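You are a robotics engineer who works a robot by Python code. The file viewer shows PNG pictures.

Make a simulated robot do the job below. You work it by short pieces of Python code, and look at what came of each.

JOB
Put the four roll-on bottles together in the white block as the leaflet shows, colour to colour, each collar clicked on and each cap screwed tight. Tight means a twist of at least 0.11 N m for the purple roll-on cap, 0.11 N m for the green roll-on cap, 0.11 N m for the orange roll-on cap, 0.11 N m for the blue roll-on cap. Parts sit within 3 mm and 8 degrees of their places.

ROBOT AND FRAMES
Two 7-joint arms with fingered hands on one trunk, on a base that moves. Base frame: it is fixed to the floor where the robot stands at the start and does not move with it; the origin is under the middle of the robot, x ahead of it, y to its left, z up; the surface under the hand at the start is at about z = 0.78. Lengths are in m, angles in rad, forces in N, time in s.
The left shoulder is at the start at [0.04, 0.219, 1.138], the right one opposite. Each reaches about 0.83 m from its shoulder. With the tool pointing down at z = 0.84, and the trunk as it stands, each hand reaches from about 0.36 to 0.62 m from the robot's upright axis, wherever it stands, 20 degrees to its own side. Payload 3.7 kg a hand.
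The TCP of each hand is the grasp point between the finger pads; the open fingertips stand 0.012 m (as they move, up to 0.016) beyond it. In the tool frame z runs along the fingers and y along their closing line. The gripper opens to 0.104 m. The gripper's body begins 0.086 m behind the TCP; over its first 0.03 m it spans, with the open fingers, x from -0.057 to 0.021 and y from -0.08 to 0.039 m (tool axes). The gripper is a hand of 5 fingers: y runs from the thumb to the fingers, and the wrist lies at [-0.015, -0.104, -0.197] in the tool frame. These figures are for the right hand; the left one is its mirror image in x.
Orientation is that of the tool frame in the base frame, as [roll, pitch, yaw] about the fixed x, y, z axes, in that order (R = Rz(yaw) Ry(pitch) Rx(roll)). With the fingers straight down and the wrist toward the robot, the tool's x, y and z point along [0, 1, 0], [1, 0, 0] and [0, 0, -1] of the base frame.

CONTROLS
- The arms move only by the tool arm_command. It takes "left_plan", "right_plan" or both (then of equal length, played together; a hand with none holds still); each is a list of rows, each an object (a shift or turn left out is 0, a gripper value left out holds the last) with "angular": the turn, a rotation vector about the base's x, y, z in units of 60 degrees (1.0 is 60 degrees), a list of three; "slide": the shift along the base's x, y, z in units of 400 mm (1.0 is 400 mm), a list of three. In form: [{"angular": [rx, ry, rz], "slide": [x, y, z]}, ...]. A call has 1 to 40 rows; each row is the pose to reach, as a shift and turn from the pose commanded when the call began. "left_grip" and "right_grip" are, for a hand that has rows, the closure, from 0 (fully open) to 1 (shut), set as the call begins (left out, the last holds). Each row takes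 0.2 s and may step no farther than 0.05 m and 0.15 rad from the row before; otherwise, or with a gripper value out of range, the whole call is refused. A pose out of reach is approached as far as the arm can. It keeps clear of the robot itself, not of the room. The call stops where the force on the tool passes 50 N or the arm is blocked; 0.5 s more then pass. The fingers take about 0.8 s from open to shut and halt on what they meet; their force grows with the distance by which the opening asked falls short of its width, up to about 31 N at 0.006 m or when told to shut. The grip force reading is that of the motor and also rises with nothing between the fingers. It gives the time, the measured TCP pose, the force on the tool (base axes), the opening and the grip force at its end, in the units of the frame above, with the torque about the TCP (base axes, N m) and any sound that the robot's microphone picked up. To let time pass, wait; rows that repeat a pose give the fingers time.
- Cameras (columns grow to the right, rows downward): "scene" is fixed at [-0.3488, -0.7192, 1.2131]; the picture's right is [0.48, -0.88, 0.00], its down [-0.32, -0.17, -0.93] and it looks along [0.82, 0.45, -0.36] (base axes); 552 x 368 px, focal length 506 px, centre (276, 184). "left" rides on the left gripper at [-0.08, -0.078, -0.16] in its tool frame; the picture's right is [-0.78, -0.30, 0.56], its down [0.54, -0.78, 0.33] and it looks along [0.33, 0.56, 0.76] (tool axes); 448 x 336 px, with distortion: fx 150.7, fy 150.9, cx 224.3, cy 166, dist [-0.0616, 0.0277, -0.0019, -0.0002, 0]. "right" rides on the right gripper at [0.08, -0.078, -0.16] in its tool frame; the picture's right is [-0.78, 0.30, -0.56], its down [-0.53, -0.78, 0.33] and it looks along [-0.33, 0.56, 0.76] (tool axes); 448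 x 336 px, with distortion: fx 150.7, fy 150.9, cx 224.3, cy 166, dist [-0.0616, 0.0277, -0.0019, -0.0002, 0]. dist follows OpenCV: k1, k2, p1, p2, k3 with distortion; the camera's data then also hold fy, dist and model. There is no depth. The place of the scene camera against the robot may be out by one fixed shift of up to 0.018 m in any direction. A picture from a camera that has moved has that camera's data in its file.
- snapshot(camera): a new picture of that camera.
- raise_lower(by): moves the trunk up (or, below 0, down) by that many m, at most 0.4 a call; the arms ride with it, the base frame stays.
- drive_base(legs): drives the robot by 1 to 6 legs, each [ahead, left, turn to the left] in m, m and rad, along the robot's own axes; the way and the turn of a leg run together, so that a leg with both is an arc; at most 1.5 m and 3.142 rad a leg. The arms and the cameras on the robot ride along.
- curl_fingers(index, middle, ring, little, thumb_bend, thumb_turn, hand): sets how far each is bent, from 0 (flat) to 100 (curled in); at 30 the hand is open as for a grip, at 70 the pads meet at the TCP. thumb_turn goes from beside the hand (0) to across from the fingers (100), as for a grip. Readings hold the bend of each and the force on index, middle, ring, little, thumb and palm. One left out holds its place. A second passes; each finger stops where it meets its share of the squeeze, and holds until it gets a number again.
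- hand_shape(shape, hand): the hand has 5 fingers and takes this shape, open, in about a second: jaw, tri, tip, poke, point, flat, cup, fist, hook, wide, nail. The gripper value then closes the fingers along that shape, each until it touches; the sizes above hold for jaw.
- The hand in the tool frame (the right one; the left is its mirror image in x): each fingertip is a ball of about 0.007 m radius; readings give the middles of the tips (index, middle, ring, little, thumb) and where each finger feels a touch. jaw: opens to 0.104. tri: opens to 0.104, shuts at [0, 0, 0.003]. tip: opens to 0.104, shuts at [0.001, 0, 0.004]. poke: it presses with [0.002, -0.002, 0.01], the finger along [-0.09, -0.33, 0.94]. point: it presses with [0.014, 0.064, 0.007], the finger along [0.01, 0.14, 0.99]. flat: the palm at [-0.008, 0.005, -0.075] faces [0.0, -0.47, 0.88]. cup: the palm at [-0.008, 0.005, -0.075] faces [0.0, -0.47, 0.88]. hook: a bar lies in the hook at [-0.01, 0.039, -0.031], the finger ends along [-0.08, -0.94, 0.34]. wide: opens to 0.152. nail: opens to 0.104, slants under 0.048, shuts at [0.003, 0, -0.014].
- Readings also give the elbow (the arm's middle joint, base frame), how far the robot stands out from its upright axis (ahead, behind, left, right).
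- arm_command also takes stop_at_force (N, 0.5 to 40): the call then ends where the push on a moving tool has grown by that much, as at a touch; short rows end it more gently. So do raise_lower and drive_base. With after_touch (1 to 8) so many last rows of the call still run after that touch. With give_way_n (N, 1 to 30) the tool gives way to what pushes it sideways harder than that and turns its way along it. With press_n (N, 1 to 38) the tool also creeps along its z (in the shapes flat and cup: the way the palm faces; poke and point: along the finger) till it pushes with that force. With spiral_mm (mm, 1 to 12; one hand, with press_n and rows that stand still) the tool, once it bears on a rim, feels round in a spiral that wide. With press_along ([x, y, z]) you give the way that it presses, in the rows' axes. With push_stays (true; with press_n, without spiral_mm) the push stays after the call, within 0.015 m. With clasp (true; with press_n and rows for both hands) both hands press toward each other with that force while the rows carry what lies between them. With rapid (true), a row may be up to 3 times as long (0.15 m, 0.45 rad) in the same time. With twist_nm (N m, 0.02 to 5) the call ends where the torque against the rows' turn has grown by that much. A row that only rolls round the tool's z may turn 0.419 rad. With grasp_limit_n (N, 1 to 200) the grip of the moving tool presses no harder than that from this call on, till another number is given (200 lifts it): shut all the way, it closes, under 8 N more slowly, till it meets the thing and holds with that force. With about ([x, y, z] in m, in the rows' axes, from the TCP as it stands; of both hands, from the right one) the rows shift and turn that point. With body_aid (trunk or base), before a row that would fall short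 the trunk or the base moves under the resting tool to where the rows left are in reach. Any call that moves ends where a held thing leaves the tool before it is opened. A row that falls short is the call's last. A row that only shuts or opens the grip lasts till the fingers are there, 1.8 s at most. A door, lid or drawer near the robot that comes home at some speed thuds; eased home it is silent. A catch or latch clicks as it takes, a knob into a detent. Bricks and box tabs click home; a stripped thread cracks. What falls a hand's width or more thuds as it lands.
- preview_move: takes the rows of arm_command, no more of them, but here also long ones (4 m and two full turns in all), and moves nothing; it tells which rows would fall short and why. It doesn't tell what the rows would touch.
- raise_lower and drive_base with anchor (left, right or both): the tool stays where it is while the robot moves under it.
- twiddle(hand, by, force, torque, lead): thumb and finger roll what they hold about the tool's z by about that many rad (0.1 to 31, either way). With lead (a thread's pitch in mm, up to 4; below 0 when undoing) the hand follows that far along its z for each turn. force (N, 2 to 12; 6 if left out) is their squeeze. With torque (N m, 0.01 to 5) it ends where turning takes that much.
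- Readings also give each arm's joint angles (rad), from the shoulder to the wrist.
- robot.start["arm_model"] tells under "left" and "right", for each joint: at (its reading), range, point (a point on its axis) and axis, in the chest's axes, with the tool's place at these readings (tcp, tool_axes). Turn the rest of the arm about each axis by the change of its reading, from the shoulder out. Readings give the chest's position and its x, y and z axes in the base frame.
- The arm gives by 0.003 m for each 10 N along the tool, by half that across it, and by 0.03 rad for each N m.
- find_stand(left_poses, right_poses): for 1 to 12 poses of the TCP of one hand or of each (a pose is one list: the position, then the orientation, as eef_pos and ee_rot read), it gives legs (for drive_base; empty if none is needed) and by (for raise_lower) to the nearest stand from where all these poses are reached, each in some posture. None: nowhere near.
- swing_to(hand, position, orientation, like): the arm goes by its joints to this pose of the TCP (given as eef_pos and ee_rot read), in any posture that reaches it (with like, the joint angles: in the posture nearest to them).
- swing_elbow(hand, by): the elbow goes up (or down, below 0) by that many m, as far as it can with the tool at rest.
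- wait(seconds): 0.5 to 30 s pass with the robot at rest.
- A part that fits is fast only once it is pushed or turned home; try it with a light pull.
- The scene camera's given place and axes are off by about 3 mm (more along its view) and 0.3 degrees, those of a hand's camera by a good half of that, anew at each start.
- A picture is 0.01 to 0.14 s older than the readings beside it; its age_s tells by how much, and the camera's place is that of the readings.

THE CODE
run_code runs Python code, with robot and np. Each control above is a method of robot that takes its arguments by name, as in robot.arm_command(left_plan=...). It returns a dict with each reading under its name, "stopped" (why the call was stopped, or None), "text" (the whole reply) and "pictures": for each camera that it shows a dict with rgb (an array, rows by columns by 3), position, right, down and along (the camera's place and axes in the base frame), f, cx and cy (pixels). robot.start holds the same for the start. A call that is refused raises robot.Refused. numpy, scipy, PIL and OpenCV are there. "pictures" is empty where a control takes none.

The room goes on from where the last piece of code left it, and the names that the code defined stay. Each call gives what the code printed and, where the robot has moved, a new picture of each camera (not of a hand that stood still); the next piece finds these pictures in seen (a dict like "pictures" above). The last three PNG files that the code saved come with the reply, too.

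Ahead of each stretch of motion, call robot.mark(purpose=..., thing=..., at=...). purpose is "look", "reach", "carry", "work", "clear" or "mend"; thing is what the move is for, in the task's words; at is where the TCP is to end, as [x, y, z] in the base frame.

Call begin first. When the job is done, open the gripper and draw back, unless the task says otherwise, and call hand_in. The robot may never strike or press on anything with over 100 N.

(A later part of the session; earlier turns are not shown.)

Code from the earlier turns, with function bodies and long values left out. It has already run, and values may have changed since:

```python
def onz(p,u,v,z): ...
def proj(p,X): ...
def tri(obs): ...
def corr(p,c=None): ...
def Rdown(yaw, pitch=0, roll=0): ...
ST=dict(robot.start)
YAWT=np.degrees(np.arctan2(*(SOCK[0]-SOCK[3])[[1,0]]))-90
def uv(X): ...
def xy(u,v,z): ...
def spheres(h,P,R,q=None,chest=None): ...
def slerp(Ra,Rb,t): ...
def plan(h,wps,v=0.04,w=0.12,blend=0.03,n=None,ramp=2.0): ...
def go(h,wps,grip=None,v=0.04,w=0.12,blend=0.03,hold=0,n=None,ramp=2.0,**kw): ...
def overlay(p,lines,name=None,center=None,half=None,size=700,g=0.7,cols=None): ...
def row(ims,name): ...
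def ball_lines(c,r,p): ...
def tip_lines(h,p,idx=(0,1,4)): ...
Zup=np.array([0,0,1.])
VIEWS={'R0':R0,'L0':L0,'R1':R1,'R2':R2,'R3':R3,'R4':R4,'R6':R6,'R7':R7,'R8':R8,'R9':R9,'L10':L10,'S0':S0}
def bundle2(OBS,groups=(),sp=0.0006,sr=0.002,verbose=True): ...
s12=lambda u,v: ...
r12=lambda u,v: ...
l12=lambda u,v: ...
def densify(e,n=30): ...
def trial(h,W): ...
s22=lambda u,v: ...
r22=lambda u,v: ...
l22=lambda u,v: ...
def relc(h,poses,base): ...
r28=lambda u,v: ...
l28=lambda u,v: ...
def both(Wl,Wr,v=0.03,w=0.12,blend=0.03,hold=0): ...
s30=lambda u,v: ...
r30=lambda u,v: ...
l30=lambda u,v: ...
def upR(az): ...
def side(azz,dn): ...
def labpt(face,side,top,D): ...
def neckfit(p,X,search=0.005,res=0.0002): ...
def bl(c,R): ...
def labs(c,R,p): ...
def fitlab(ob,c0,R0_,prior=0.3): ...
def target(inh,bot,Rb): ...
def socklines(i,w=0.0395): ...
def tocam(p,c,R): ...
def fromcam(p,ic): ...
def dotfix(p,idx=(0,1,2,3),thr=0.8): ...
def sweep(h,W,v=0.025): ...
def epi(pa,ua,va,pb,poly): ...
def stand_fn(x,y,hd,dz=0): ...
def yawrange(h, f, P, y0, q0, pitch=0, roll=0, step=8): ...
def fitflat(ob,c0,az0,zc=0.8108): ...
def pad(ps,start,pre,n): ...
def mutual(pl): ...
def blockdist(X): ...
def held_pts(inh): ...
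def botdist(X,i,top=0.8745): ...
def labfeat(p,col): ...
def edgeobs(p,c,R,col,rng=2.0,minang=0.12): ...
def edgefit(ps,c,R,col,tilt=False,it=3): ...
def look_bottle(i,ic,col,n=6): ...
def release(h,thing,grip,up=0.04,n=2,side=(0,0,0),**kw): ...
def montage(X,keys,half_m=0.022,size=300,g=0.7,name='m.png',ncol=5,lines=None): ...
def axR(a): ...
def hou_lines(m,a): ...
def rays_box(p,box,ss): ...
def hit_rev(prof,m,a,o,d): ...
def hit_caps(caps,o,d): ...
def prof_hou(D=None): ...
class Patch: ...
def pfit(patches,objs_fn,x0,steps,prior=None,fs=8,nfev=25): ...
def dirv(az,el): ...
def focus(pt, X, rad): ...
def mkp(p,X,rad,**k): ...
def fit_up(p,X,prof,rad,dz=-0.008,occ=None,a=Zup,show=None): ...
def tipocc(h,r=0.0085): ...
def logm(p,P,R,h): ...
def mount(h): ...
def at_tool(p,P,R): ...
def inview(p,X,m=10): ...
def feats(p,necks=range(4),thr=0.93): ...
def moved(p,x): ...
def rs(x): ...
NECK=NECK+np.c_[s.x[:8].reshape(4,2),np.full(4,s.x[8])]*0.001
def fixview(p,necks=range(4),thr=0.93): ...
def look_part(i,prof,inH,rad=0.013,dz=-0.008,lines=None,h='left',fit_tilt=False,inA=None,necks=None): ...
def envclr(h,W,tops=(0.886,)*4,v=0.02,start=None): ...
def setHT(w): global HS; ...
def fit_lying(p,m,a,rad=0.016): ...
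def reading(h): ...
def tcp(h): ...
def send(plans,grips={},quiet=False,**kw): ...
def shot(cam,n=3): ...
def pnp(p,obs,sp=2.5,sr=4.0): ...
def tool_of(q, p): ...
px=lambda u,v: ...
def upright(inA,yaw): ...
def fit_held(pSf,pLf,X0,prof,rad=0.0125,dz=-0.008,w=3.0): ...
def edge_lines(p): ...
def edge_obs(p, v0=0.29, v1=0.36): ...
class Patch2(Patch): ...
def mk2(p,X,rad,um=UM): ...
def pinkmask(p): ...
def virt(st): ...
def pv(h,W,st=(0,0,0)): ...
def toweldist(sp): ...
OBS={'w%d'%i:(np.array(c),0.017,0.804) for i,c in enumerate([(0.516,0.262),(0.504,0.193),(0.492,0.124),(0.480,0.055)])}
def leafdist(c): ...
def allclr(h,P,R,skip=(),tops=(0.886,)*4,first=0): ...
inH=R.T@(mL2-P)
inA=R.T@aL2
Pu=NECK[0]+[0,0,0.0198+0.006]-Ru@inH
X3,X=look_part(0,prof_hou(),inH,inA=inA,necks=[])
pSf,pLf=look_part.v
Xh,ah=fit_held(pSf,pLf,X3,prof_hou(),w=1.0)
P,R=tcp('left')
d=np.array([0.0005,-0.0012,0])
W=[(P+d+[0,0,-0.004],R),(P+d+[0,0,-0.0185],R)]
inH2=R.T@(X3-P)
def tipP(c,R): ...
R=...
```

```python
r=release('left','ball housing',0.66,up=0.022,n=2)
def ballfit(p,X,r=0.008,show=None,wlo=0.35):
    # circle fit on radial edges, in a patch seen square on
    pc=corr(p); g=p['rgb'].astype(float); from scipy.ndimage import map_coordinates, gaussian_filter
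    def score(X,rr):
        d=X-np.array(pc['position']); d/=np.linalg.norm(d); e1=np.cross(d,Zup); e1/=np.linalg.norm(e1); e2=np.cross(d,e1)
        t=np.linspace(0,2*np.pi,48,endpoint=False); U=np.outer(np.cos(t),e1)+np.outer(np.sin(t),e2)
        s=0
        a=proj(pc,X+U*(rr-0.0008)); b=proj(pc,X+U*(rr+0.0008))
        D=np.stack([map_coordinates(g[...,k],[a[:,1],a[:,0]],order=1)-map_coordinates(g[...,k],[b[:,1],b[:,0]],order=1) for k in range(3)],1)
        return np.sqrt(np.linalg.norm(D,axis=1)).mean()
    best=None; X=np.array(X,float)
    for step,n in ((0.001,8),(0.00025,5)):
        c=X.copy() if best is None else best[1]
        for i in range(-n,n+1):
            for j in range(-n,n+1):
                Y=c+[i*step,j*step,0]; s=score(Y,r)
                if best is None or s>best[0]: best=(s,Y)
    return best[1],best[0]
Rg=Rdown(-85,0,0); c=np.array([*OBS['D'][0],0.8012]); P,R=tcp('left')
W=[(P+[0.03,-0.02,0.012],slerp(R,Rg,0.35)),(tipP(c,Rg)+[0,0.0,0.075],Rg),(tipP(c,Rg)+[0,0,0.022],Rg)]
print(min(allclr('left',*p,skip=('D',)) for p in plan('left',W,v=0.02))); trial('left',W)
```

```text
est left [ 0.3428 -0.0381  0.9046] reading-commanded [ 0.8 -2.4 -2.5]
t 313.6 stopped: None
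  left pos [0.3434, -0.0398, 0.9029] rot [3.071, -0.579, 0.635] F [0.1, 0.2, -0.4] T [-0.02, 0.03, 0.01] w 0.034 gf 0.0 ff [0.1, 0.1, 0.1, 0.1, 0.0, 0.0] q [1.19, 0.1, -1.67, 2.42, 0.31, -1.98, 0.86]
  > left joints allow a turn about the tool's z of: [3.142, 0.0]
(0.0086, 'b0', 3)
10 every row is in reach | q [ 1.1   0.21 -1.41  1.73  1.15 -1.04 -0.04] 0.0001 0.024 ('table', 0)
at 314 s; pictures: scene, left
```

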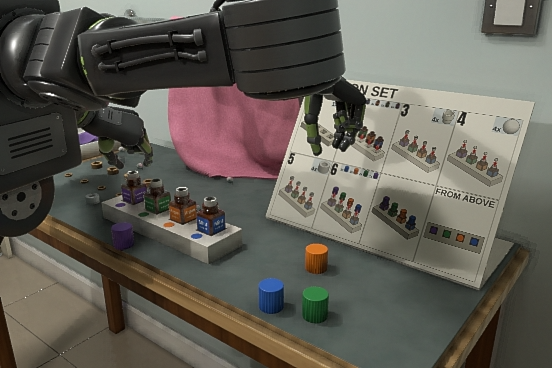

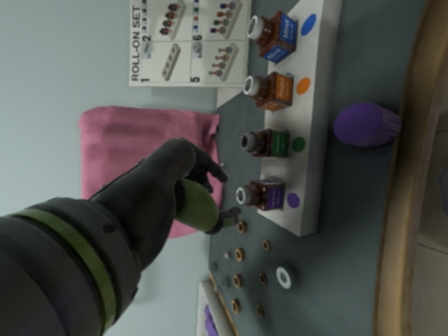

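```python
pS=shot('scene',8); pSf=fixview(pS,[],0.9)
L=[]
for i in range(4): L+=hou_lines(NECK[i]+[0,0,0.0105],Zup)[:3]
A=overlay(pSf,L,center=(NECK[1]+NECK[2])/2+[0,0,0.01],half=52,size=900,g=0.7); A=A.crop((0,200,900,700)); A.save('s.png')
robot.mark(purpose='reach',thing='ball',at=tipP(c,Rg).tolist())
r=go('left',W,grip=0.68,v=0.03)
def look_ball(X0,r=0.008,half=24):
    P,R=tcp('left'); pL=shot('left',8); pT=at_tool(pL,P,R); X,s=ballfit(pT,X0,r)
    print('ball',X.round(4),'moved',((X-X0)*1000).round(1),'score',round(s,2),'in tool',(R.T@(X-P)*1000).round(1))
    row([overlay(pT,[ball_lines(X,r,pT)]+tip_lines('left',pT,(0,4)),center=X,half=half,size=600,g=0.55),overlay(pT,[],center=X,half=half,size=600,g=0.55)],'l.png'); return X
XB=look_ball(np.array([*OBS['D'][0],0.800]))
```

```text
fixview scene [('d', 0), ('d', 1), ('d', 2), ('d', 3)] [-0.1  0.  -0.   0.1  0.2  0.2] [-0.   0.   0.1 -0.  -0.   0.  -0.   0. ]
  est left [ 0.4144 -0.1296  0.8263] reading-commanded [-0.4  1.9 -1.6]
t 316.6 stopped: None
  left pos [0.4141, -0.1283, 0.8252] rot [-3.14, -0.001, 0.084] F [0.0, 1.0, -0.1] T [0.03, -0.01, 0.03] w 0.0331 gf 0.2 ff [0.0, 0.1, 0.1, 0.0, 0.1, 0.1] q [1.09, 0.21, -1.41, 1.73, 1.14, -1.04, -0.04]
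  > left joints allow a turn about the tool's z of: [1.92, -2.618]
ball [ 0.416  -0.1327  0.8   ] moved [ 1.5 -2.5  0. ] score 6.78 in tool [ 1.3  3.2 26.3]
[(211, 172, 12.5), (211, 172, 12.5)]
at 317 s; pictures: scene, left, s.png, l.png
```

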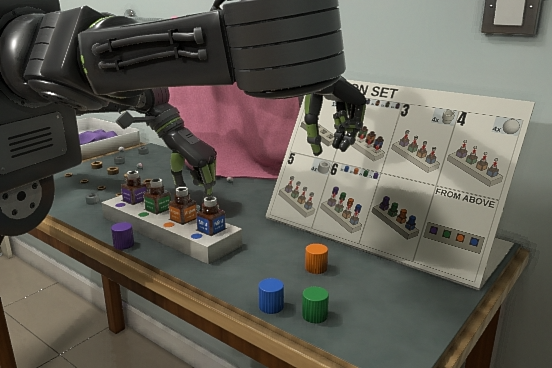

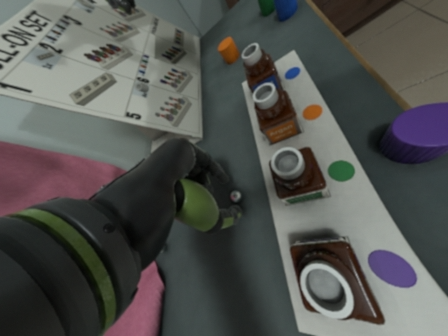

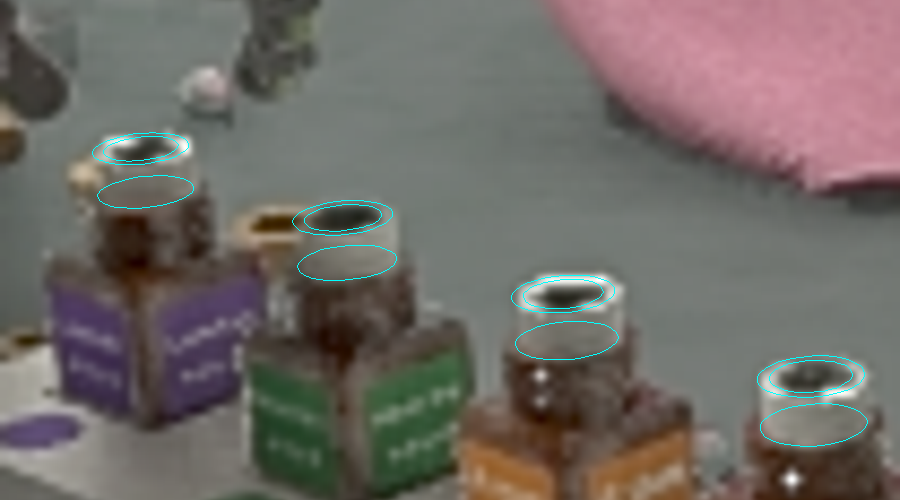

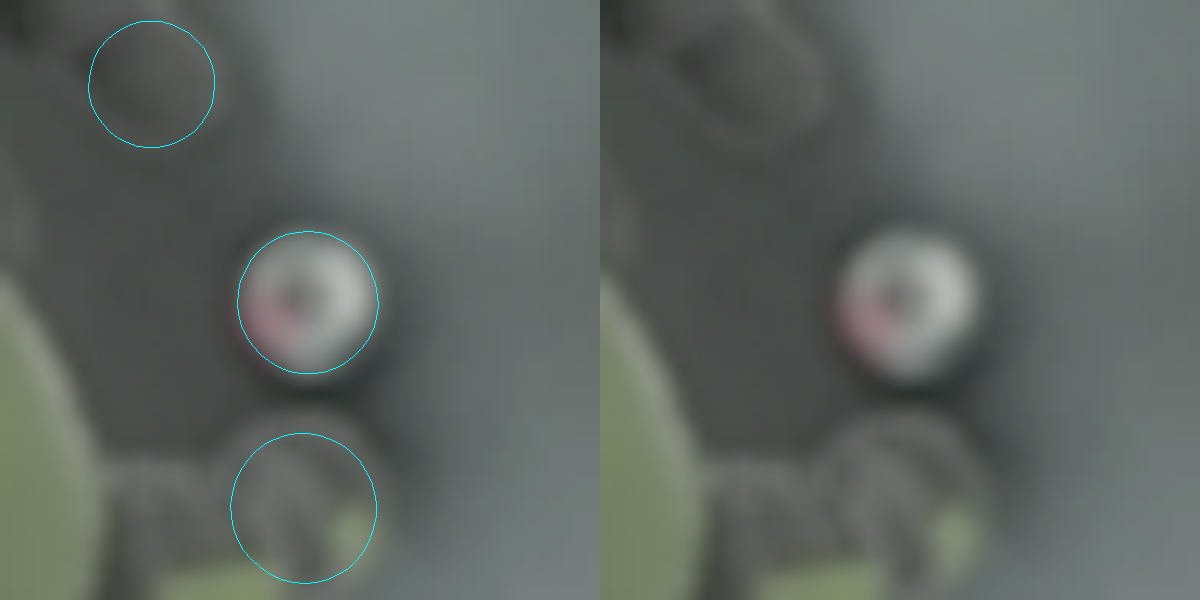

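```python
P,R=tcp('left'); Pg=tipP([XB[0],XB[1],0.8010],Rg)
r=go('left',[(Pg+[0,0,0.013],Rg),(Pg,Rg)],v=0.006,ramp=1.0,blend=0.004,stop_at_force=2)
XB2=look_ball(XB); print(ST['left_fingertips'])
```

```text
est left [ 0.4159 -0.1326  0.8045] reading-commanded [-0.4  0.5 -0.3]
t 318.6 stopped: stopped in row 5 (left hand): the force on the tool changed by as much as was asked; the commanded pose now lies on the row's line, as far along as the tool got
  left pos [0.4156, -0.1322, 0.8043] rot [-3.14, -0.001, 0.084] F [-0.3, 0.0, 0.2] T [-0.01, -0.03, -0.03] w 0.0353 gf 0.0 ff [0.0, 0.1, 0.0, 0.0, 0.1, 0.0] q [1.06, 0.2, -1.43, 1.68, 1.12, -1.01, -0.07]
  > left joints allow a turn about the tool's z of: [1.745, -1.745]
  > stopped in row 5 (left hand): the force on the tool changed by as much as was asked; the commanded pose now lies on the row's line, as far along as the tool got
ball [ 0.4142 -0.1314  0.8   ] moved [-1.8  1.3  0. ] score 7.36 in tool [-1.5 -1.2  4.5]
[(206, 171, 12.5), (206, 171, 12.5)]
[[-0.0004, 0.0232, 0.0034], [0.0091, -0.0033, -0.0475], [0.0251, -0.0067, -0.0568], [0.0363, -0.0077, -0.062], [-0.0007, -0.025, 0.0033]]
at 319 s; pictures: scene, left, l.png
```

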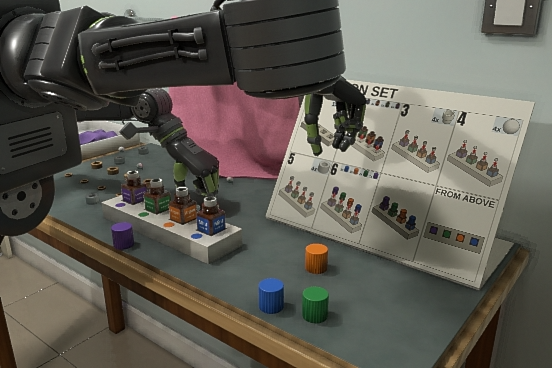

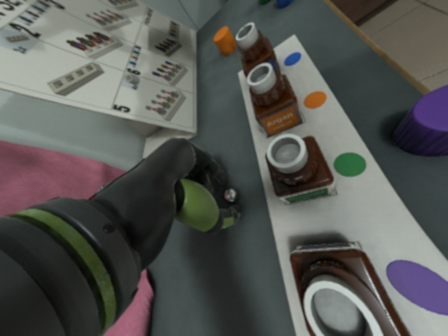

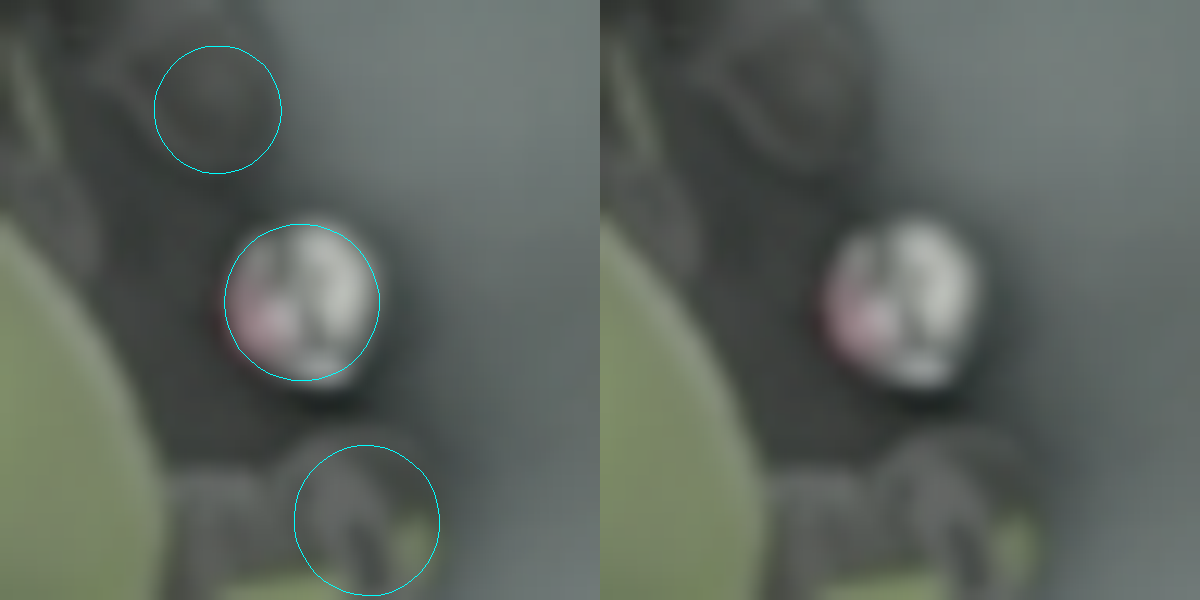

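```python
P,R=tcp('left')
r=send({'left':[(P,R)]*6},{'left':1.0},grasp_limit_n=6)
XB3=look_ball(XB2); print(ST['left_fingertips'])
```

```text
est left [ 0.4159 -0.1325  0.8045] reading-commanded [-0.3  0.3  0.1]
t 321.1 stopped: None
  left pos [0.4156, -0.1323, 0.8046] rot [-3.14, -0.001, 0.084] F [-0.22, 0.07, 0.26] T [0.01, 0.02, 0.02] w 0.0123 gf 6.6 ff [4.9, 0.0, 0.0, 0.0, 4.8, 0.0] q [1.06, 0.2, -1.43, 1.68, 1.12, -1.01, -0.07]
  > left_touch: [[-0.0019, 0.0071, 0.0043], -, -, -, [-0.001, -0.0079, 0.0029]]
  > left joints allow a turn about the tool's z of: [1.745, -1.745]
ball [ 0.414  -0.1342  0.8   ] moved [-0.2 -2.8  0. ] score 5.88 in tool [-2.   1.5  4.5]
[(205, 169, 12.5), (205, 169, 12.5)]
[[-0.0007, 0.0125, 0.0037], [0.0092, -0.0031, -0.0572], [0.025, -0.0055, -0.0651], [0.0362, -0.0066, -0.0702], [-0.0005, -0.0142, 0.0024]]
at 321 s; pictures: scene, left, l.png
```

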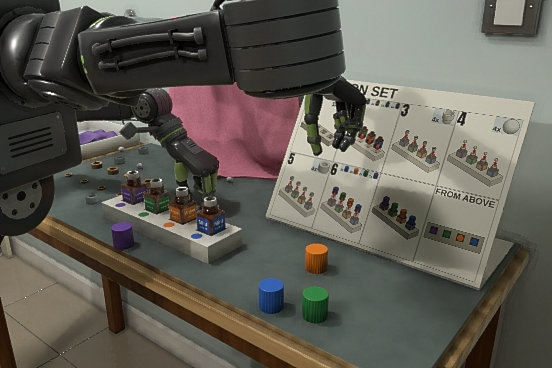

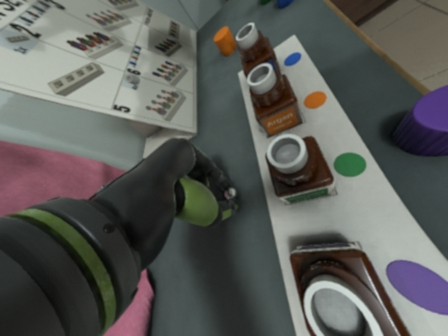

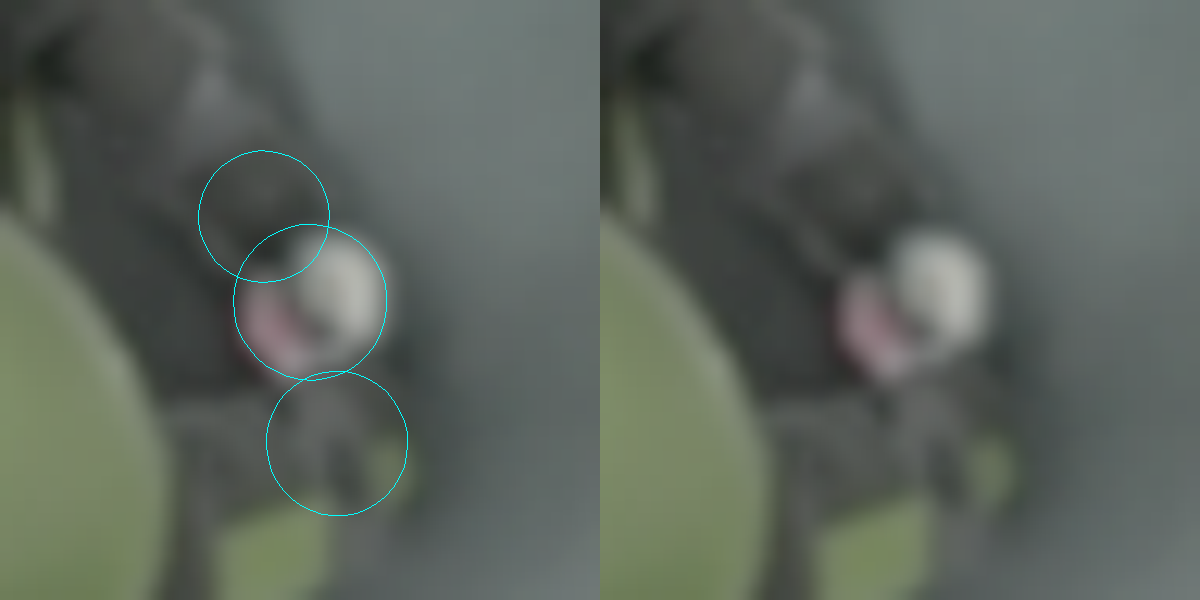

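```python
def touchc(h='left'):
    t=[x for x in ST[h+'_touch'] if x is not None and not isinstance(x,str) and len(x)==3]; return np.mean(t,0),t
print(ST['left_touch'])
inB=np.array([-0.0015,-0.0004,0.0037]); RIM=[NECK[i]+[0,0,0.0105] for i in range(4)]
P,R=tcp('left'); Rp=Rdown(-58,0,3); Pp=RIM[3]+[0,0,0.014]-Rp@inB
W=[(P+[0.0,-0.01,0.09],R),(Pp+[0.035,0.02,0.015],Rp),(Pp+[0,0,0.006],Rp),(Pp,Rp)]
setHT(0.016); print(min(allclr('left',*p) for p in plan('left',W,v=0.02))); trial('left',W)
robot.mark(purpose='carry',thing='ball',at=(Pp-[0,0,0.007]).tolist())
r=go('left',W,v=0.03,blend=0.025)
def look_cup(i,inB,r=0.008):
    pS=shot('scene',8); pL=shot('left',8); P,R=tcp('left'); pT=at_tool(pL,P,R)
    pSf=fixview(pS,[],0.9); pLf=fixview(pT,[])
    X0=P+R@inB; Xc,_=fromcam(pLf,tocam(pT,X0,np.eye(3)))
    print('ball-rim by arm',((X0-RIM[i])*1000).round(1),'by hand camera',((Xc-RIM[i])*1000).round(1))
    HL=hou_lines(RIM[i],Zup)[:3]
    A=overlay(pSf,HL+[ball_lines(Xc,r,pSf)],center=RIM[i]+[0,0,0.004],half=16,size=600,g=0.7); B=overlay(pLf,HL+[ball_lines(Xc,r,pLf)],center=RIM[i]+[0,0,0.006],half=24,size=600,g=0.55)
    row([A,B],'s.png'); row([overlay(pSf,[],center=RIM[i]+[0,0,0.004],half=16,size=600,g=0.7),overlay(pLf,[],center=RIM[i]+[0,0,0.006],half=24,size=600,g=0.55)],'l.png')
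    look_cup.v=(pSf,pLf); return Xc
Xc=look_cup(3,inB)
```

```text
[[-0.0019, 0.0071, 0.0043], None, None, None, [-0.001, -0.0079, 0.0029]]
(-0.0039, 'D', 3)
9 every row is in reach | q [ 1.2  -0.28 -1.49  1.8   0.7  -1.49  0.95] 0.0001 0.012 ('table', 0)
  est left [ 0.3084 -0.2463  0.9025] reading-commanded [1.4 1.3 0.1]
t 323.7 stopped: None
  left pos [0.3094, -0.2454, 0.9026] rot [-3.141, -0.056, 0.554] F [-0.8, 0.3, 1.0] T [0.03, 0.02, 0.03] w 0.0119 gf 6.6 ff [4.8, 0.0, 0.0, 0.0, 4.7, 0.1] q [1.35, -0.27, -1.57, 1.8, 0.79, -1.4, 1.05]
  > left_touch: [[-0.0018, 0.007, 0.0046], -, -, -, [-0.0017, -0.0074, 0.0032]]
  > left joints allow a turn about the tool's z of: [1.571, -0.349]
fixview scene [('d', 0), ('d', 1), ('d', 2), ('d', 3)] [-0.   0.1 -0.1 -0.   0.2  0.1] [ 0.  0.  0.  0. -0. -0. -0. -0.]
fixview left [('d', 1), ('d', 2)] [ 2.3  0.2  0.6  0.4 -1.6 -0.6] [-0.1 -0.  -0.   0. ]
ball-rim by arm [ 0.4  0.4 14. ] by hand camera [ 3.   0.6 14.8]
[(193, 180, 18.75), (211, 171, 12.5)]
[(193, 180, 18.75), (211, 171, 12.5)]
at 324 s; pictures: scene, left, s.png, l.png
```

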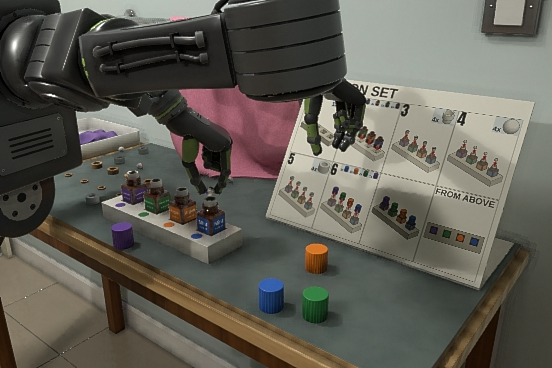

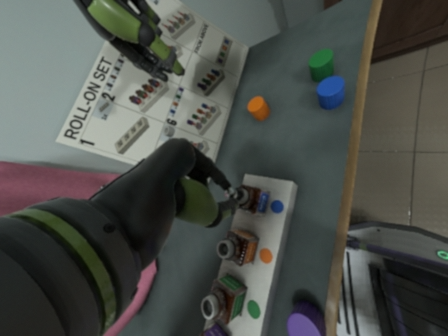

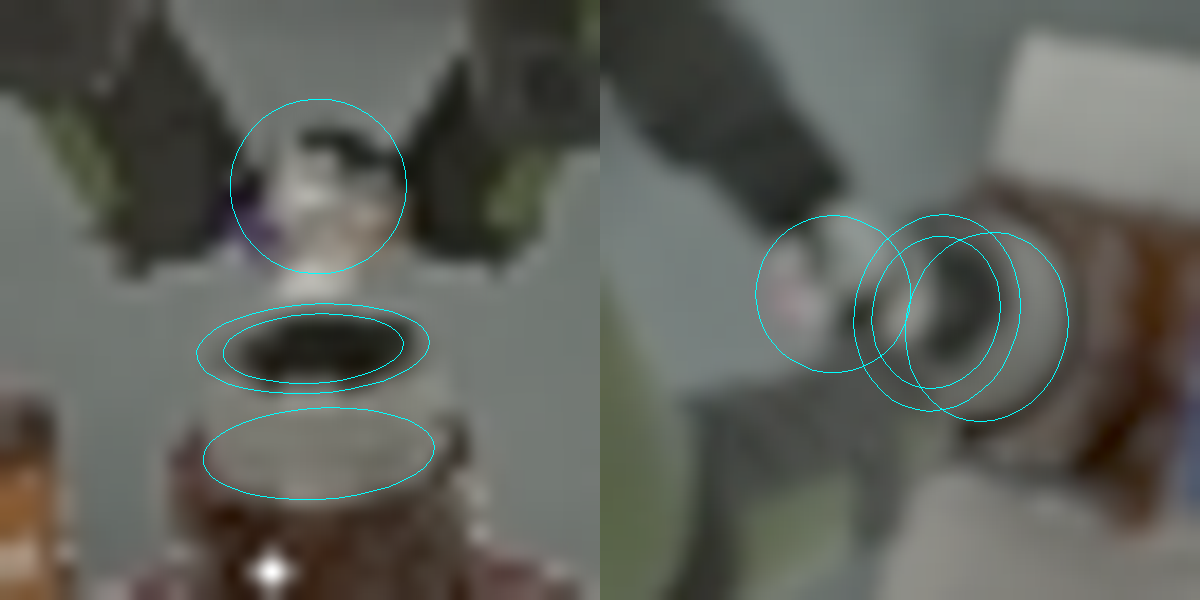

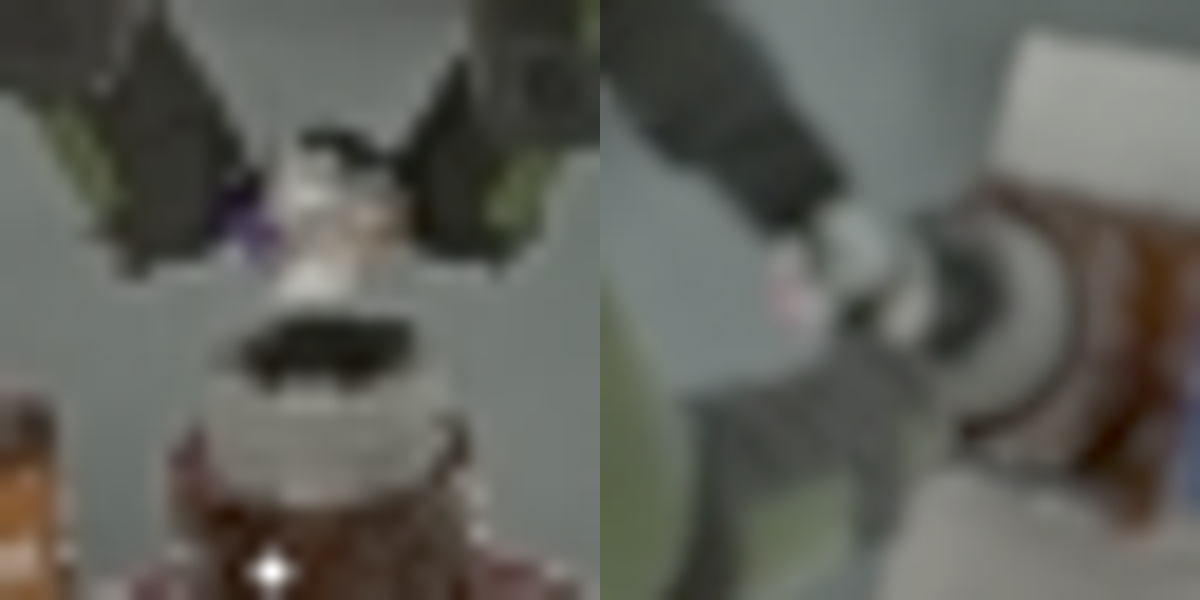

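```python
pSf,pLf=look_cup.v
def px(box,x,y): return box[0]+x/box[2]-0.5, box[1]+y/box[2]-0.5
bS,bL=(193,180,18.75),(211,171,12.5)
Xb,e1=tri([(pSf,*px(bS,320,212)),(pLf,*px(bL,248,292))]); Xk,e2=tri([(pSf,*px(bS,326,348)),(pLf,*px(bL,345,308))])
print(((Xb-RIM[3])*1000).round(1),e1,((Xk-RIM[3])*1000).round(1),e2)
P,R=tcp('left'); Xt,_=fromcam(at_tool(pLf,P,R),tocam(pLf,Xb,np.eye(3))); print((R.T@(Xt-P)*1000).round(1))
```

```text
[ 2.5  0.1 12.6] [0.00013903956031537128, 0.00013903956031519797] [-0.4 -0.9 -0.1] [0.0007813920333213844, 0.0007813920333211996]
[-2.2 -0.2  5.8]
at 324 s; pictures: none, as the robot has not moved
```

```python
P,R=tcp('left'); d=np.array([-0.0023,-0.0008,0]); inB=np.array([-0.002,-0.0003,0.0054])
r=go('left',[(P+d+[0,0,-0.002],R),(P+d+[0,0,-0.0085],R)],v=0.003,ramp=1.0,blend=0.001,stop_at_force=2.0)
Xc=look_cup(3,inB)
```

```text
est left [ 0.3063 -0.2473  0.8941] reading-commanded [ 0.8 -1.2  0.3]
t 325.0 stopped: None
  left pos [0.3069, -0.2483, 0.8943] rot [-3.139, -0.056, 0.552] F [-0.2, 0.3, -0.4] T [-0.01, -0.03, 0.02] w 0.0119 gf 5.8 ff [4.8, 0.0, 0.0, 0.1, 4.7, 0.0] q [1.34, -0.28, -1.59, 1.8, 0.77, -1.39, 1.06]
  > left_touch: [[-0.0015, 0.0072, 0.004], -, -, -, [-0.0017, -0.0081, 0.0023]]
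  > left joints allow a turn about the tool's z of: [1.571, -0.349]
fixview scene [('d', 0), ('d', 1), ('d', 2), ('d', 3)] [-0.   0.1 -0.1 -0.   0.2  0.1] [ 0.  0.  0.  0. -0. -0. -0. -0.]
fixview left [('d', 1), ('d', 2)] [ 1.8  0.6  0.7  0.8 -1.4 -0.4] [-0.1 -0.  -0.   0.1]
ball-rim by arm [-2.  -0.9  3.9] by hand camera [ 0.  -0.3  4.7]
[(193, 180, 18.75), (206, 170, 12.5)]
[(193, 180, 18.75), (206, 170, 12.5)]
at 325 s; pictures: scene, left, s.png, l.png
```

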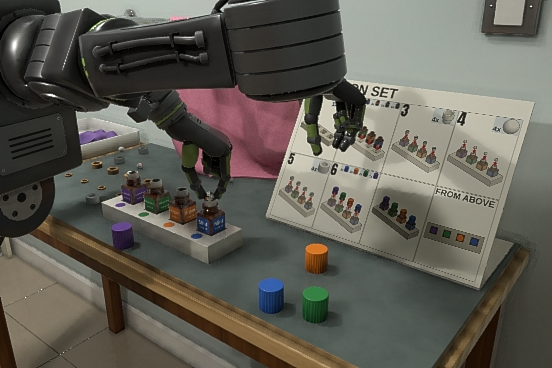

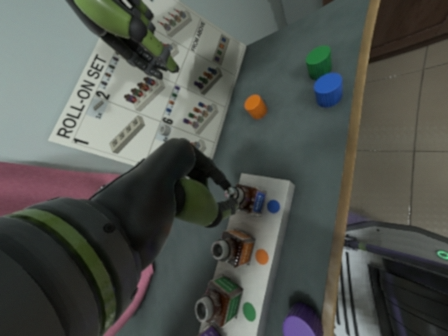

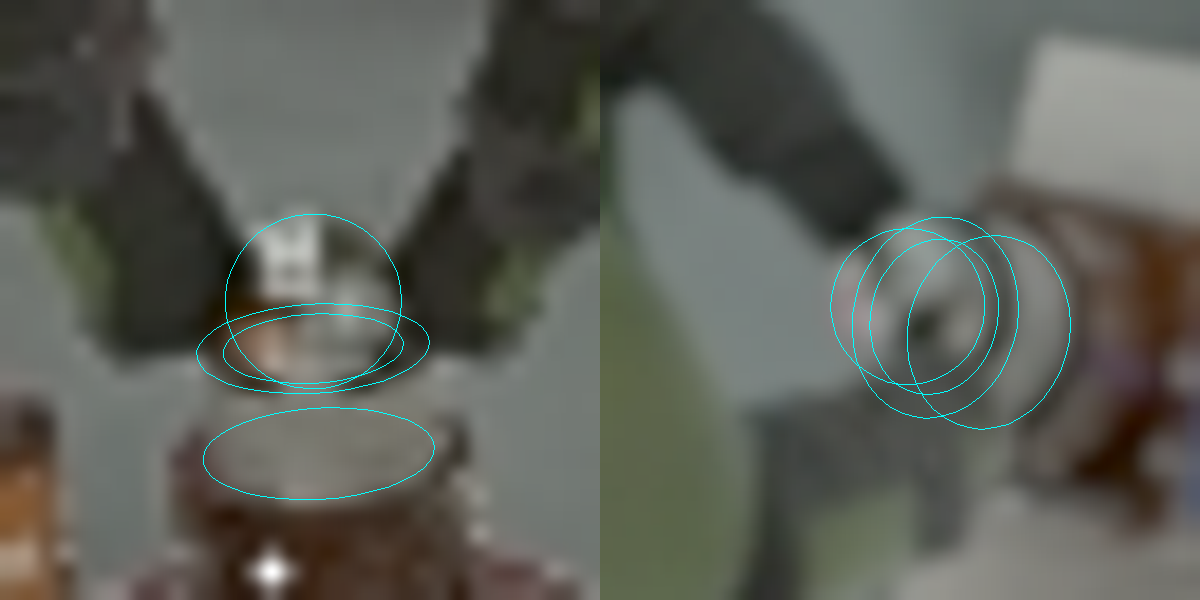

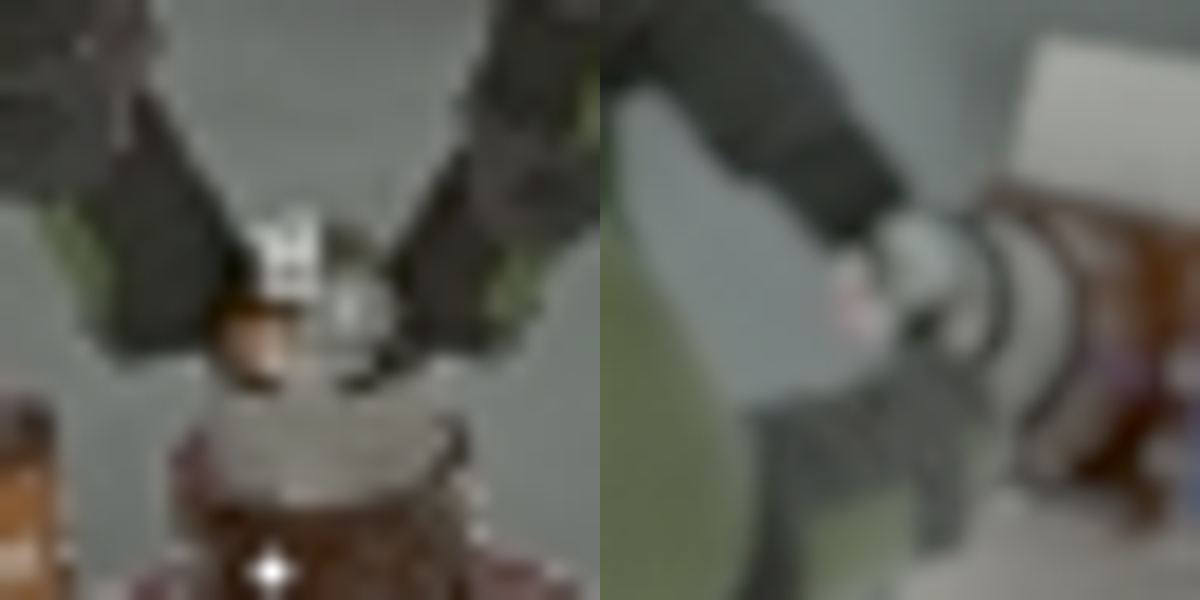

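```python
r=release('left','ball',0.68,up=0.025,n=3)
print(len(VIEWS), list(VIEWS)[-14:] if isinstance(VIEWS,dict) else '')
pS=shot('scene',8); pL=shot('left',8); P,R=tcp('left'); pSf=fixview(pS,[],0.9); pLf=fixview(at_tool(pL,P,R),[])
HL=hou_lines(RIM[3],Zup)[:3]
row([overlay(pSf,[],center=RIM[3]+[0,0,0.004],half=16,size=600,g=0.7),overlay(pLf,[],center=RIM[3]+[0,0,0.006],half=24,size=600,g=0.55)],'l.png')
```

```text
est left [ 0.3062 -0.2472  0.9194] reading-commanded [-0.3  0.5  1.1]
t 327.4 stopped: None
  left pos [0.306, -0.2468, 0.9202] rot [-3.141, -0.056, 0.552] F [0.4, 0.4, 0.4] T [-0.02, -0.01, 0.0] w 0.0327 gf 0.1 ff [0.0, 0.1, 0.0, 0.1, 0.1, 0.0] q [1.37, -0.29, -1.53, 1.81, 0.82, -1.43, 1.04]
  > left joints allow a turn about the tool's z of: [1.571, -0.349]
37 ['Lp3', 'Lb1', 'S1', 'Lh0', 'S2', 'Lh1', 'S3', 'Lh2', 'Lh3', 'Lh4', 'S4', 'Lh5', 'Lh6', 'Lh7']
fixview scene [('d', 0), ('d', 1), ('d', 2), ('d', 3)] [-0.   0.1 -0.1 -0.   0.2  0.1] [ 0.  0.  0.  0. -0. -0. -0. -0.]
fixview left [('d', 1), ('d', 2)] [ 0.7  0.1 -0.   0.  -0.7 -0.3] [-0.  -0.1 -0.   0.1]
[(193, 180, 18.75), (215, 173, 12.5)]
at 327 s; pictures: scene, left, l.png
```

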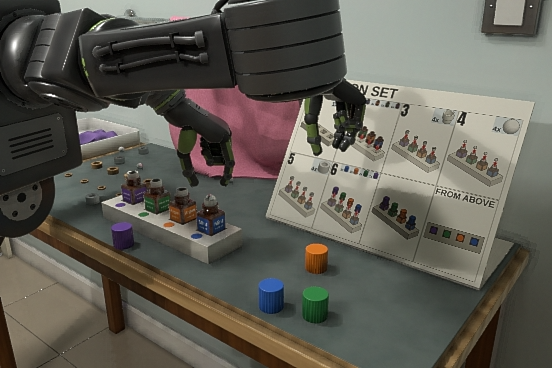

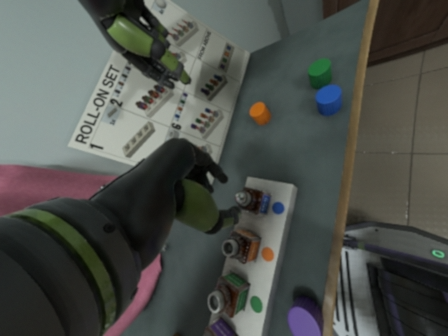

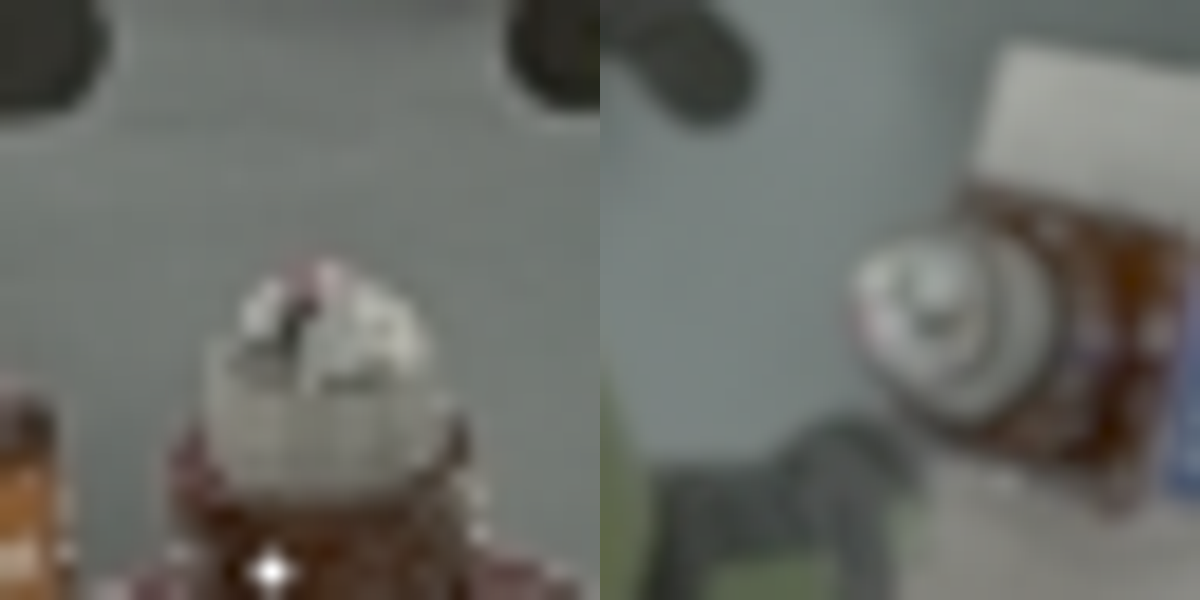

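```python
OBS.pop('D',None); setHT(0.033); TOPS=[0.886,0.886,0.886,0.894]
c=np.array([*OBS['C'][0],0.8010]); U=xy(1,0,0)-xy(0,0,0); V=xy(0,1,0)-xy(0,0,0)
for yr,ro in ((-90,45),(-90,50),(-80,48),(-100,48),(-70,48)):
    Rg=Rdown(YAWT+yr,0,ro); Ph=tipP(c,Rg)-U*0.03+[0,0,0.025]; P,R=tcp('left')
    W=[(xy(0.44,-0.10,0.935),slerp(R,Rg,0.5)),(Ph-U*0.02+[0,0,0.05],Rg),(Ph,Rg)]
    print(yr,ro,min(allclr('left',*p,skip=('C',),tops=TOPS) for p in plan('left',W,v=0.02)),pv('left',W+[(tipP(c,Rg),Rg)]),[ (j,np.round(uv(s[0])[[0,2]]+[s[1],0],3).tolist()) for j,s in enumerate(spheres('left',tipP(c,Rg),Rg)) if j in (2,4,7,9,14)])
```

```text
-90 45 (0.0156, 'b3', 3) every row is in reach [(2, [0.59, 0.85]), (4, [0.576, 0.828]), (7, [0.606, 0.864]), (9, [0.583, 0.889]), (14, [0.454, 0.86])]
-90 50 (0.0109, 'b0', 14) every row is in reach [(2, [0.586, 0.848]), (4, [0.573, 0.825]), (7, [0.6, 0.863]), (9, [0.575, 0.886]), (14, [0.449, 0.845])]
-80 48 (-0.0163, 'b0', 14) every row is in reach [(2, [0.588, 0.848]), (4, [0.582, 0.826]), (7, [0.607, 0.863]), (9, [0.583, 0.887]), (14, [0.44, 0.851])]
-100 48 (0.0131, 'towel', 3) every row is in reach [(2, [0.588, 0.848]), (4, [0.568, 0.826]), (7, [0.598, 0.863]), (9, [0.575, 0.887]), (14, [0.467, 0.851])]
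-70 48 (-0.0206, 'b0', 14) every row is in reach [(2, [0.589, 0.848]), (4, [0.591, 0.826]), (7, [0.612, 0.863]), (9, [0.589, 0.887]), (14, [0.435, 0.851])]
at 327 s; pictures: scene
```

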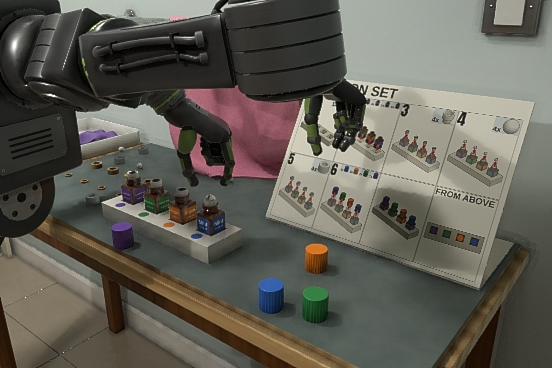

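```python
Rg=Rdown(YAWT-92,0,46); Ph=tipP(c,Rg)-U*0.028+[0,0,0.022]; P,R=tcp('left')
W=[(xy(0.44,-0.10,0.94),slerp(R,Rg,0.5)),(Ph-U*0.015+[0,0,0.05],Rg),(Ph,Rg)]
robot.mark(purpose='reach',thing='ball',at=tipP(c,Rg).tolist())
r=go('left',W,v=0.032)
XB=look_ball(np.array([*OBS['C'][0],0.800]),half=40)
pS=shot('scene',8); pSf=fixview(pS,[],0.9)
row([overlay(pSf,[ball_lines(XB,0.008,pSf)]+tip_lines('left',pSf,(0,4)),center=XB,half=30,size=600,g=0.7),overlay(pSf,[],center=XB,half=30,size=600,g=0.7)],'s.png')
```

```text
est left [ 0.5576 -0.0941  0.8258] reading-commanded [0.8 2.7 0.9]
t 330.3 stopped: None
  left pos [0.5582, -0.0922, 0.8264] rot [3.135, -0.798, -0.2] F [0.5, 0.0, 0.0] T [0.01, 0.0, -0.05] w 0.0327 gf 0.1 ff [0.0, 0.0, 0.1, 0.0, 0.0, 0.0] q [1.38, 0.34, -1.87, 1.68, 0.48, -0.43, -0.0]
  > left joints allow a turn about the tool's z of: [0.524, -1.745]
ball [ 0.5925 -0.1082  0.8   ] moved [ 5. -8.  0.] score 4.25 in tool [ 7.2  6.7 44.5]
[(197, 158, 7.5), (197, 158, 7.5)]
fixview scene [('d', 0), ('d', 1), ('d', 2), ('d', 3)] [-0.   0.1 -0.1 -0.   0.2  0.1] [ 0.  0.  0.  0. -0. -0. -0. -0.]
[(204, 149, 10.0), (204, 149, 10.0)]
at 330 s; pictures: scene, left, l.png, s.png
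```

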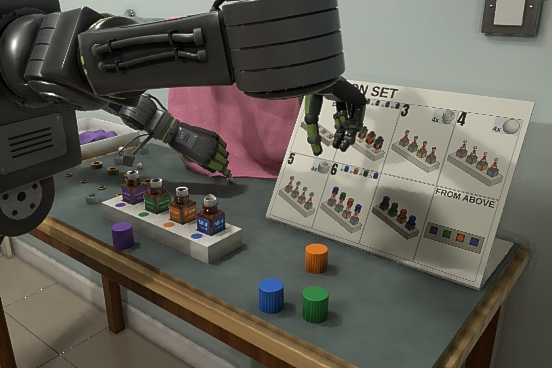

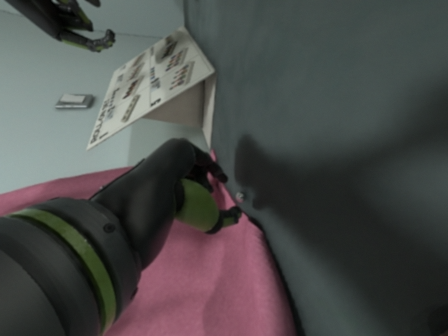

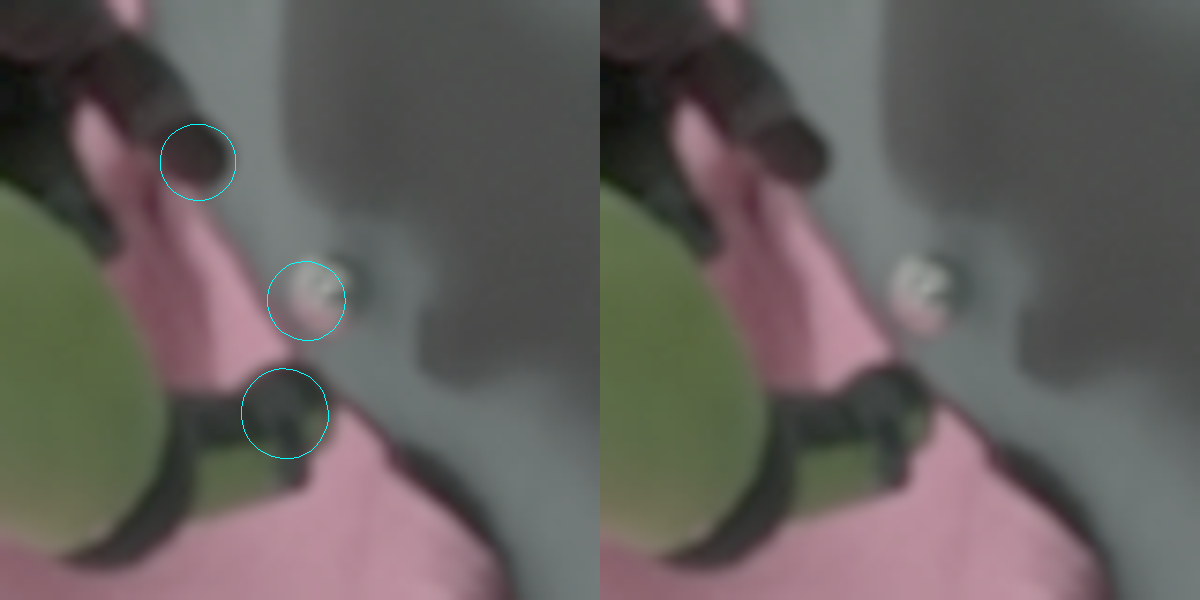

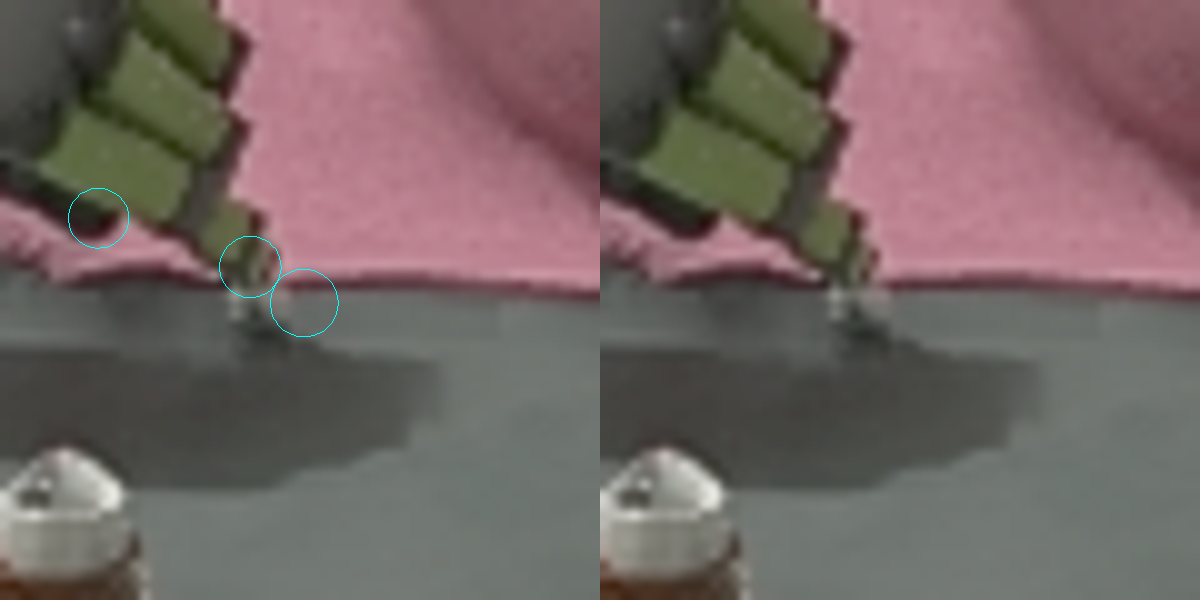

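```python
P,R=tcp('left'); pL=shot('left',8); pT=at_tool(pL,P,R); pS=shot('scene',8)
bL=(197,158,7.5); bS=(204,149,10.0)
for ps_,nm in ((pSf,'fix'),(pS,'cal')):
    Xb,e=tri([(ps_,*px(bS,260,305)),(pT,*px(bL,329,295))]); print(nm,Xb.round(4),uv(Xb).round(4),e)
print('left on plane',uv(onz(pT,*px(bL,329,295),0.800)).round(4),'scene on plane',uv(onz(pS,*px(bS,260,305),0.8)).round(4), 'old',uv(np.array([*OBS['C'][0],0.8])).round(4))
for x,y in ((215,200),(260,285),(300,350),(350,405),(400,450),(470,490),(510,560)): print(uv(onz(pT,*px(bL,x,y),0.793)).round(3))
C0=np.array([*OBS['C'][0],0.8])
row([overlay(pT,[ball_lines(C0,0.008,pT)],center=C0,half=14,size=600,g=0.55),overlay(pS,[ball_lines(C0,0.008,pS)]+tip_lines('left',pS,(0,4)),center=C0,half=20,size=600,g=0.7)],'l.png')
```

```text
fix [ 0.5821 -0.1024  0.8009] [ 0.591  -0.0016  0.8009] [0.000968571004266848, 0.0009685710042666932]
cal [ 0.5682 -0.0948  0.8001] [0.576  0.0035 0.8001] [0.005490186213079516, 0.005490186213079704]
left on plane [ 0.5908 -0.0018  0.8   ] scene on plane [ 0.5645 -0.0059  0.8   ] old [0.596  0.0015 0.8   ]
[ 0.658 -0.067  0.793]
[ 0.648 -0.034  0.793]
[ 0.637 -0.011  0.793]
[0.62  0.01  0.793]
[0.605 0.027 0.793]
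[0.583 0.043 0.793]
[0.58  0.056 0.793]
[(226, 186, 21.428571428571427), (210, 159, 15.0)]
at 330 s; pictures: l.png
```

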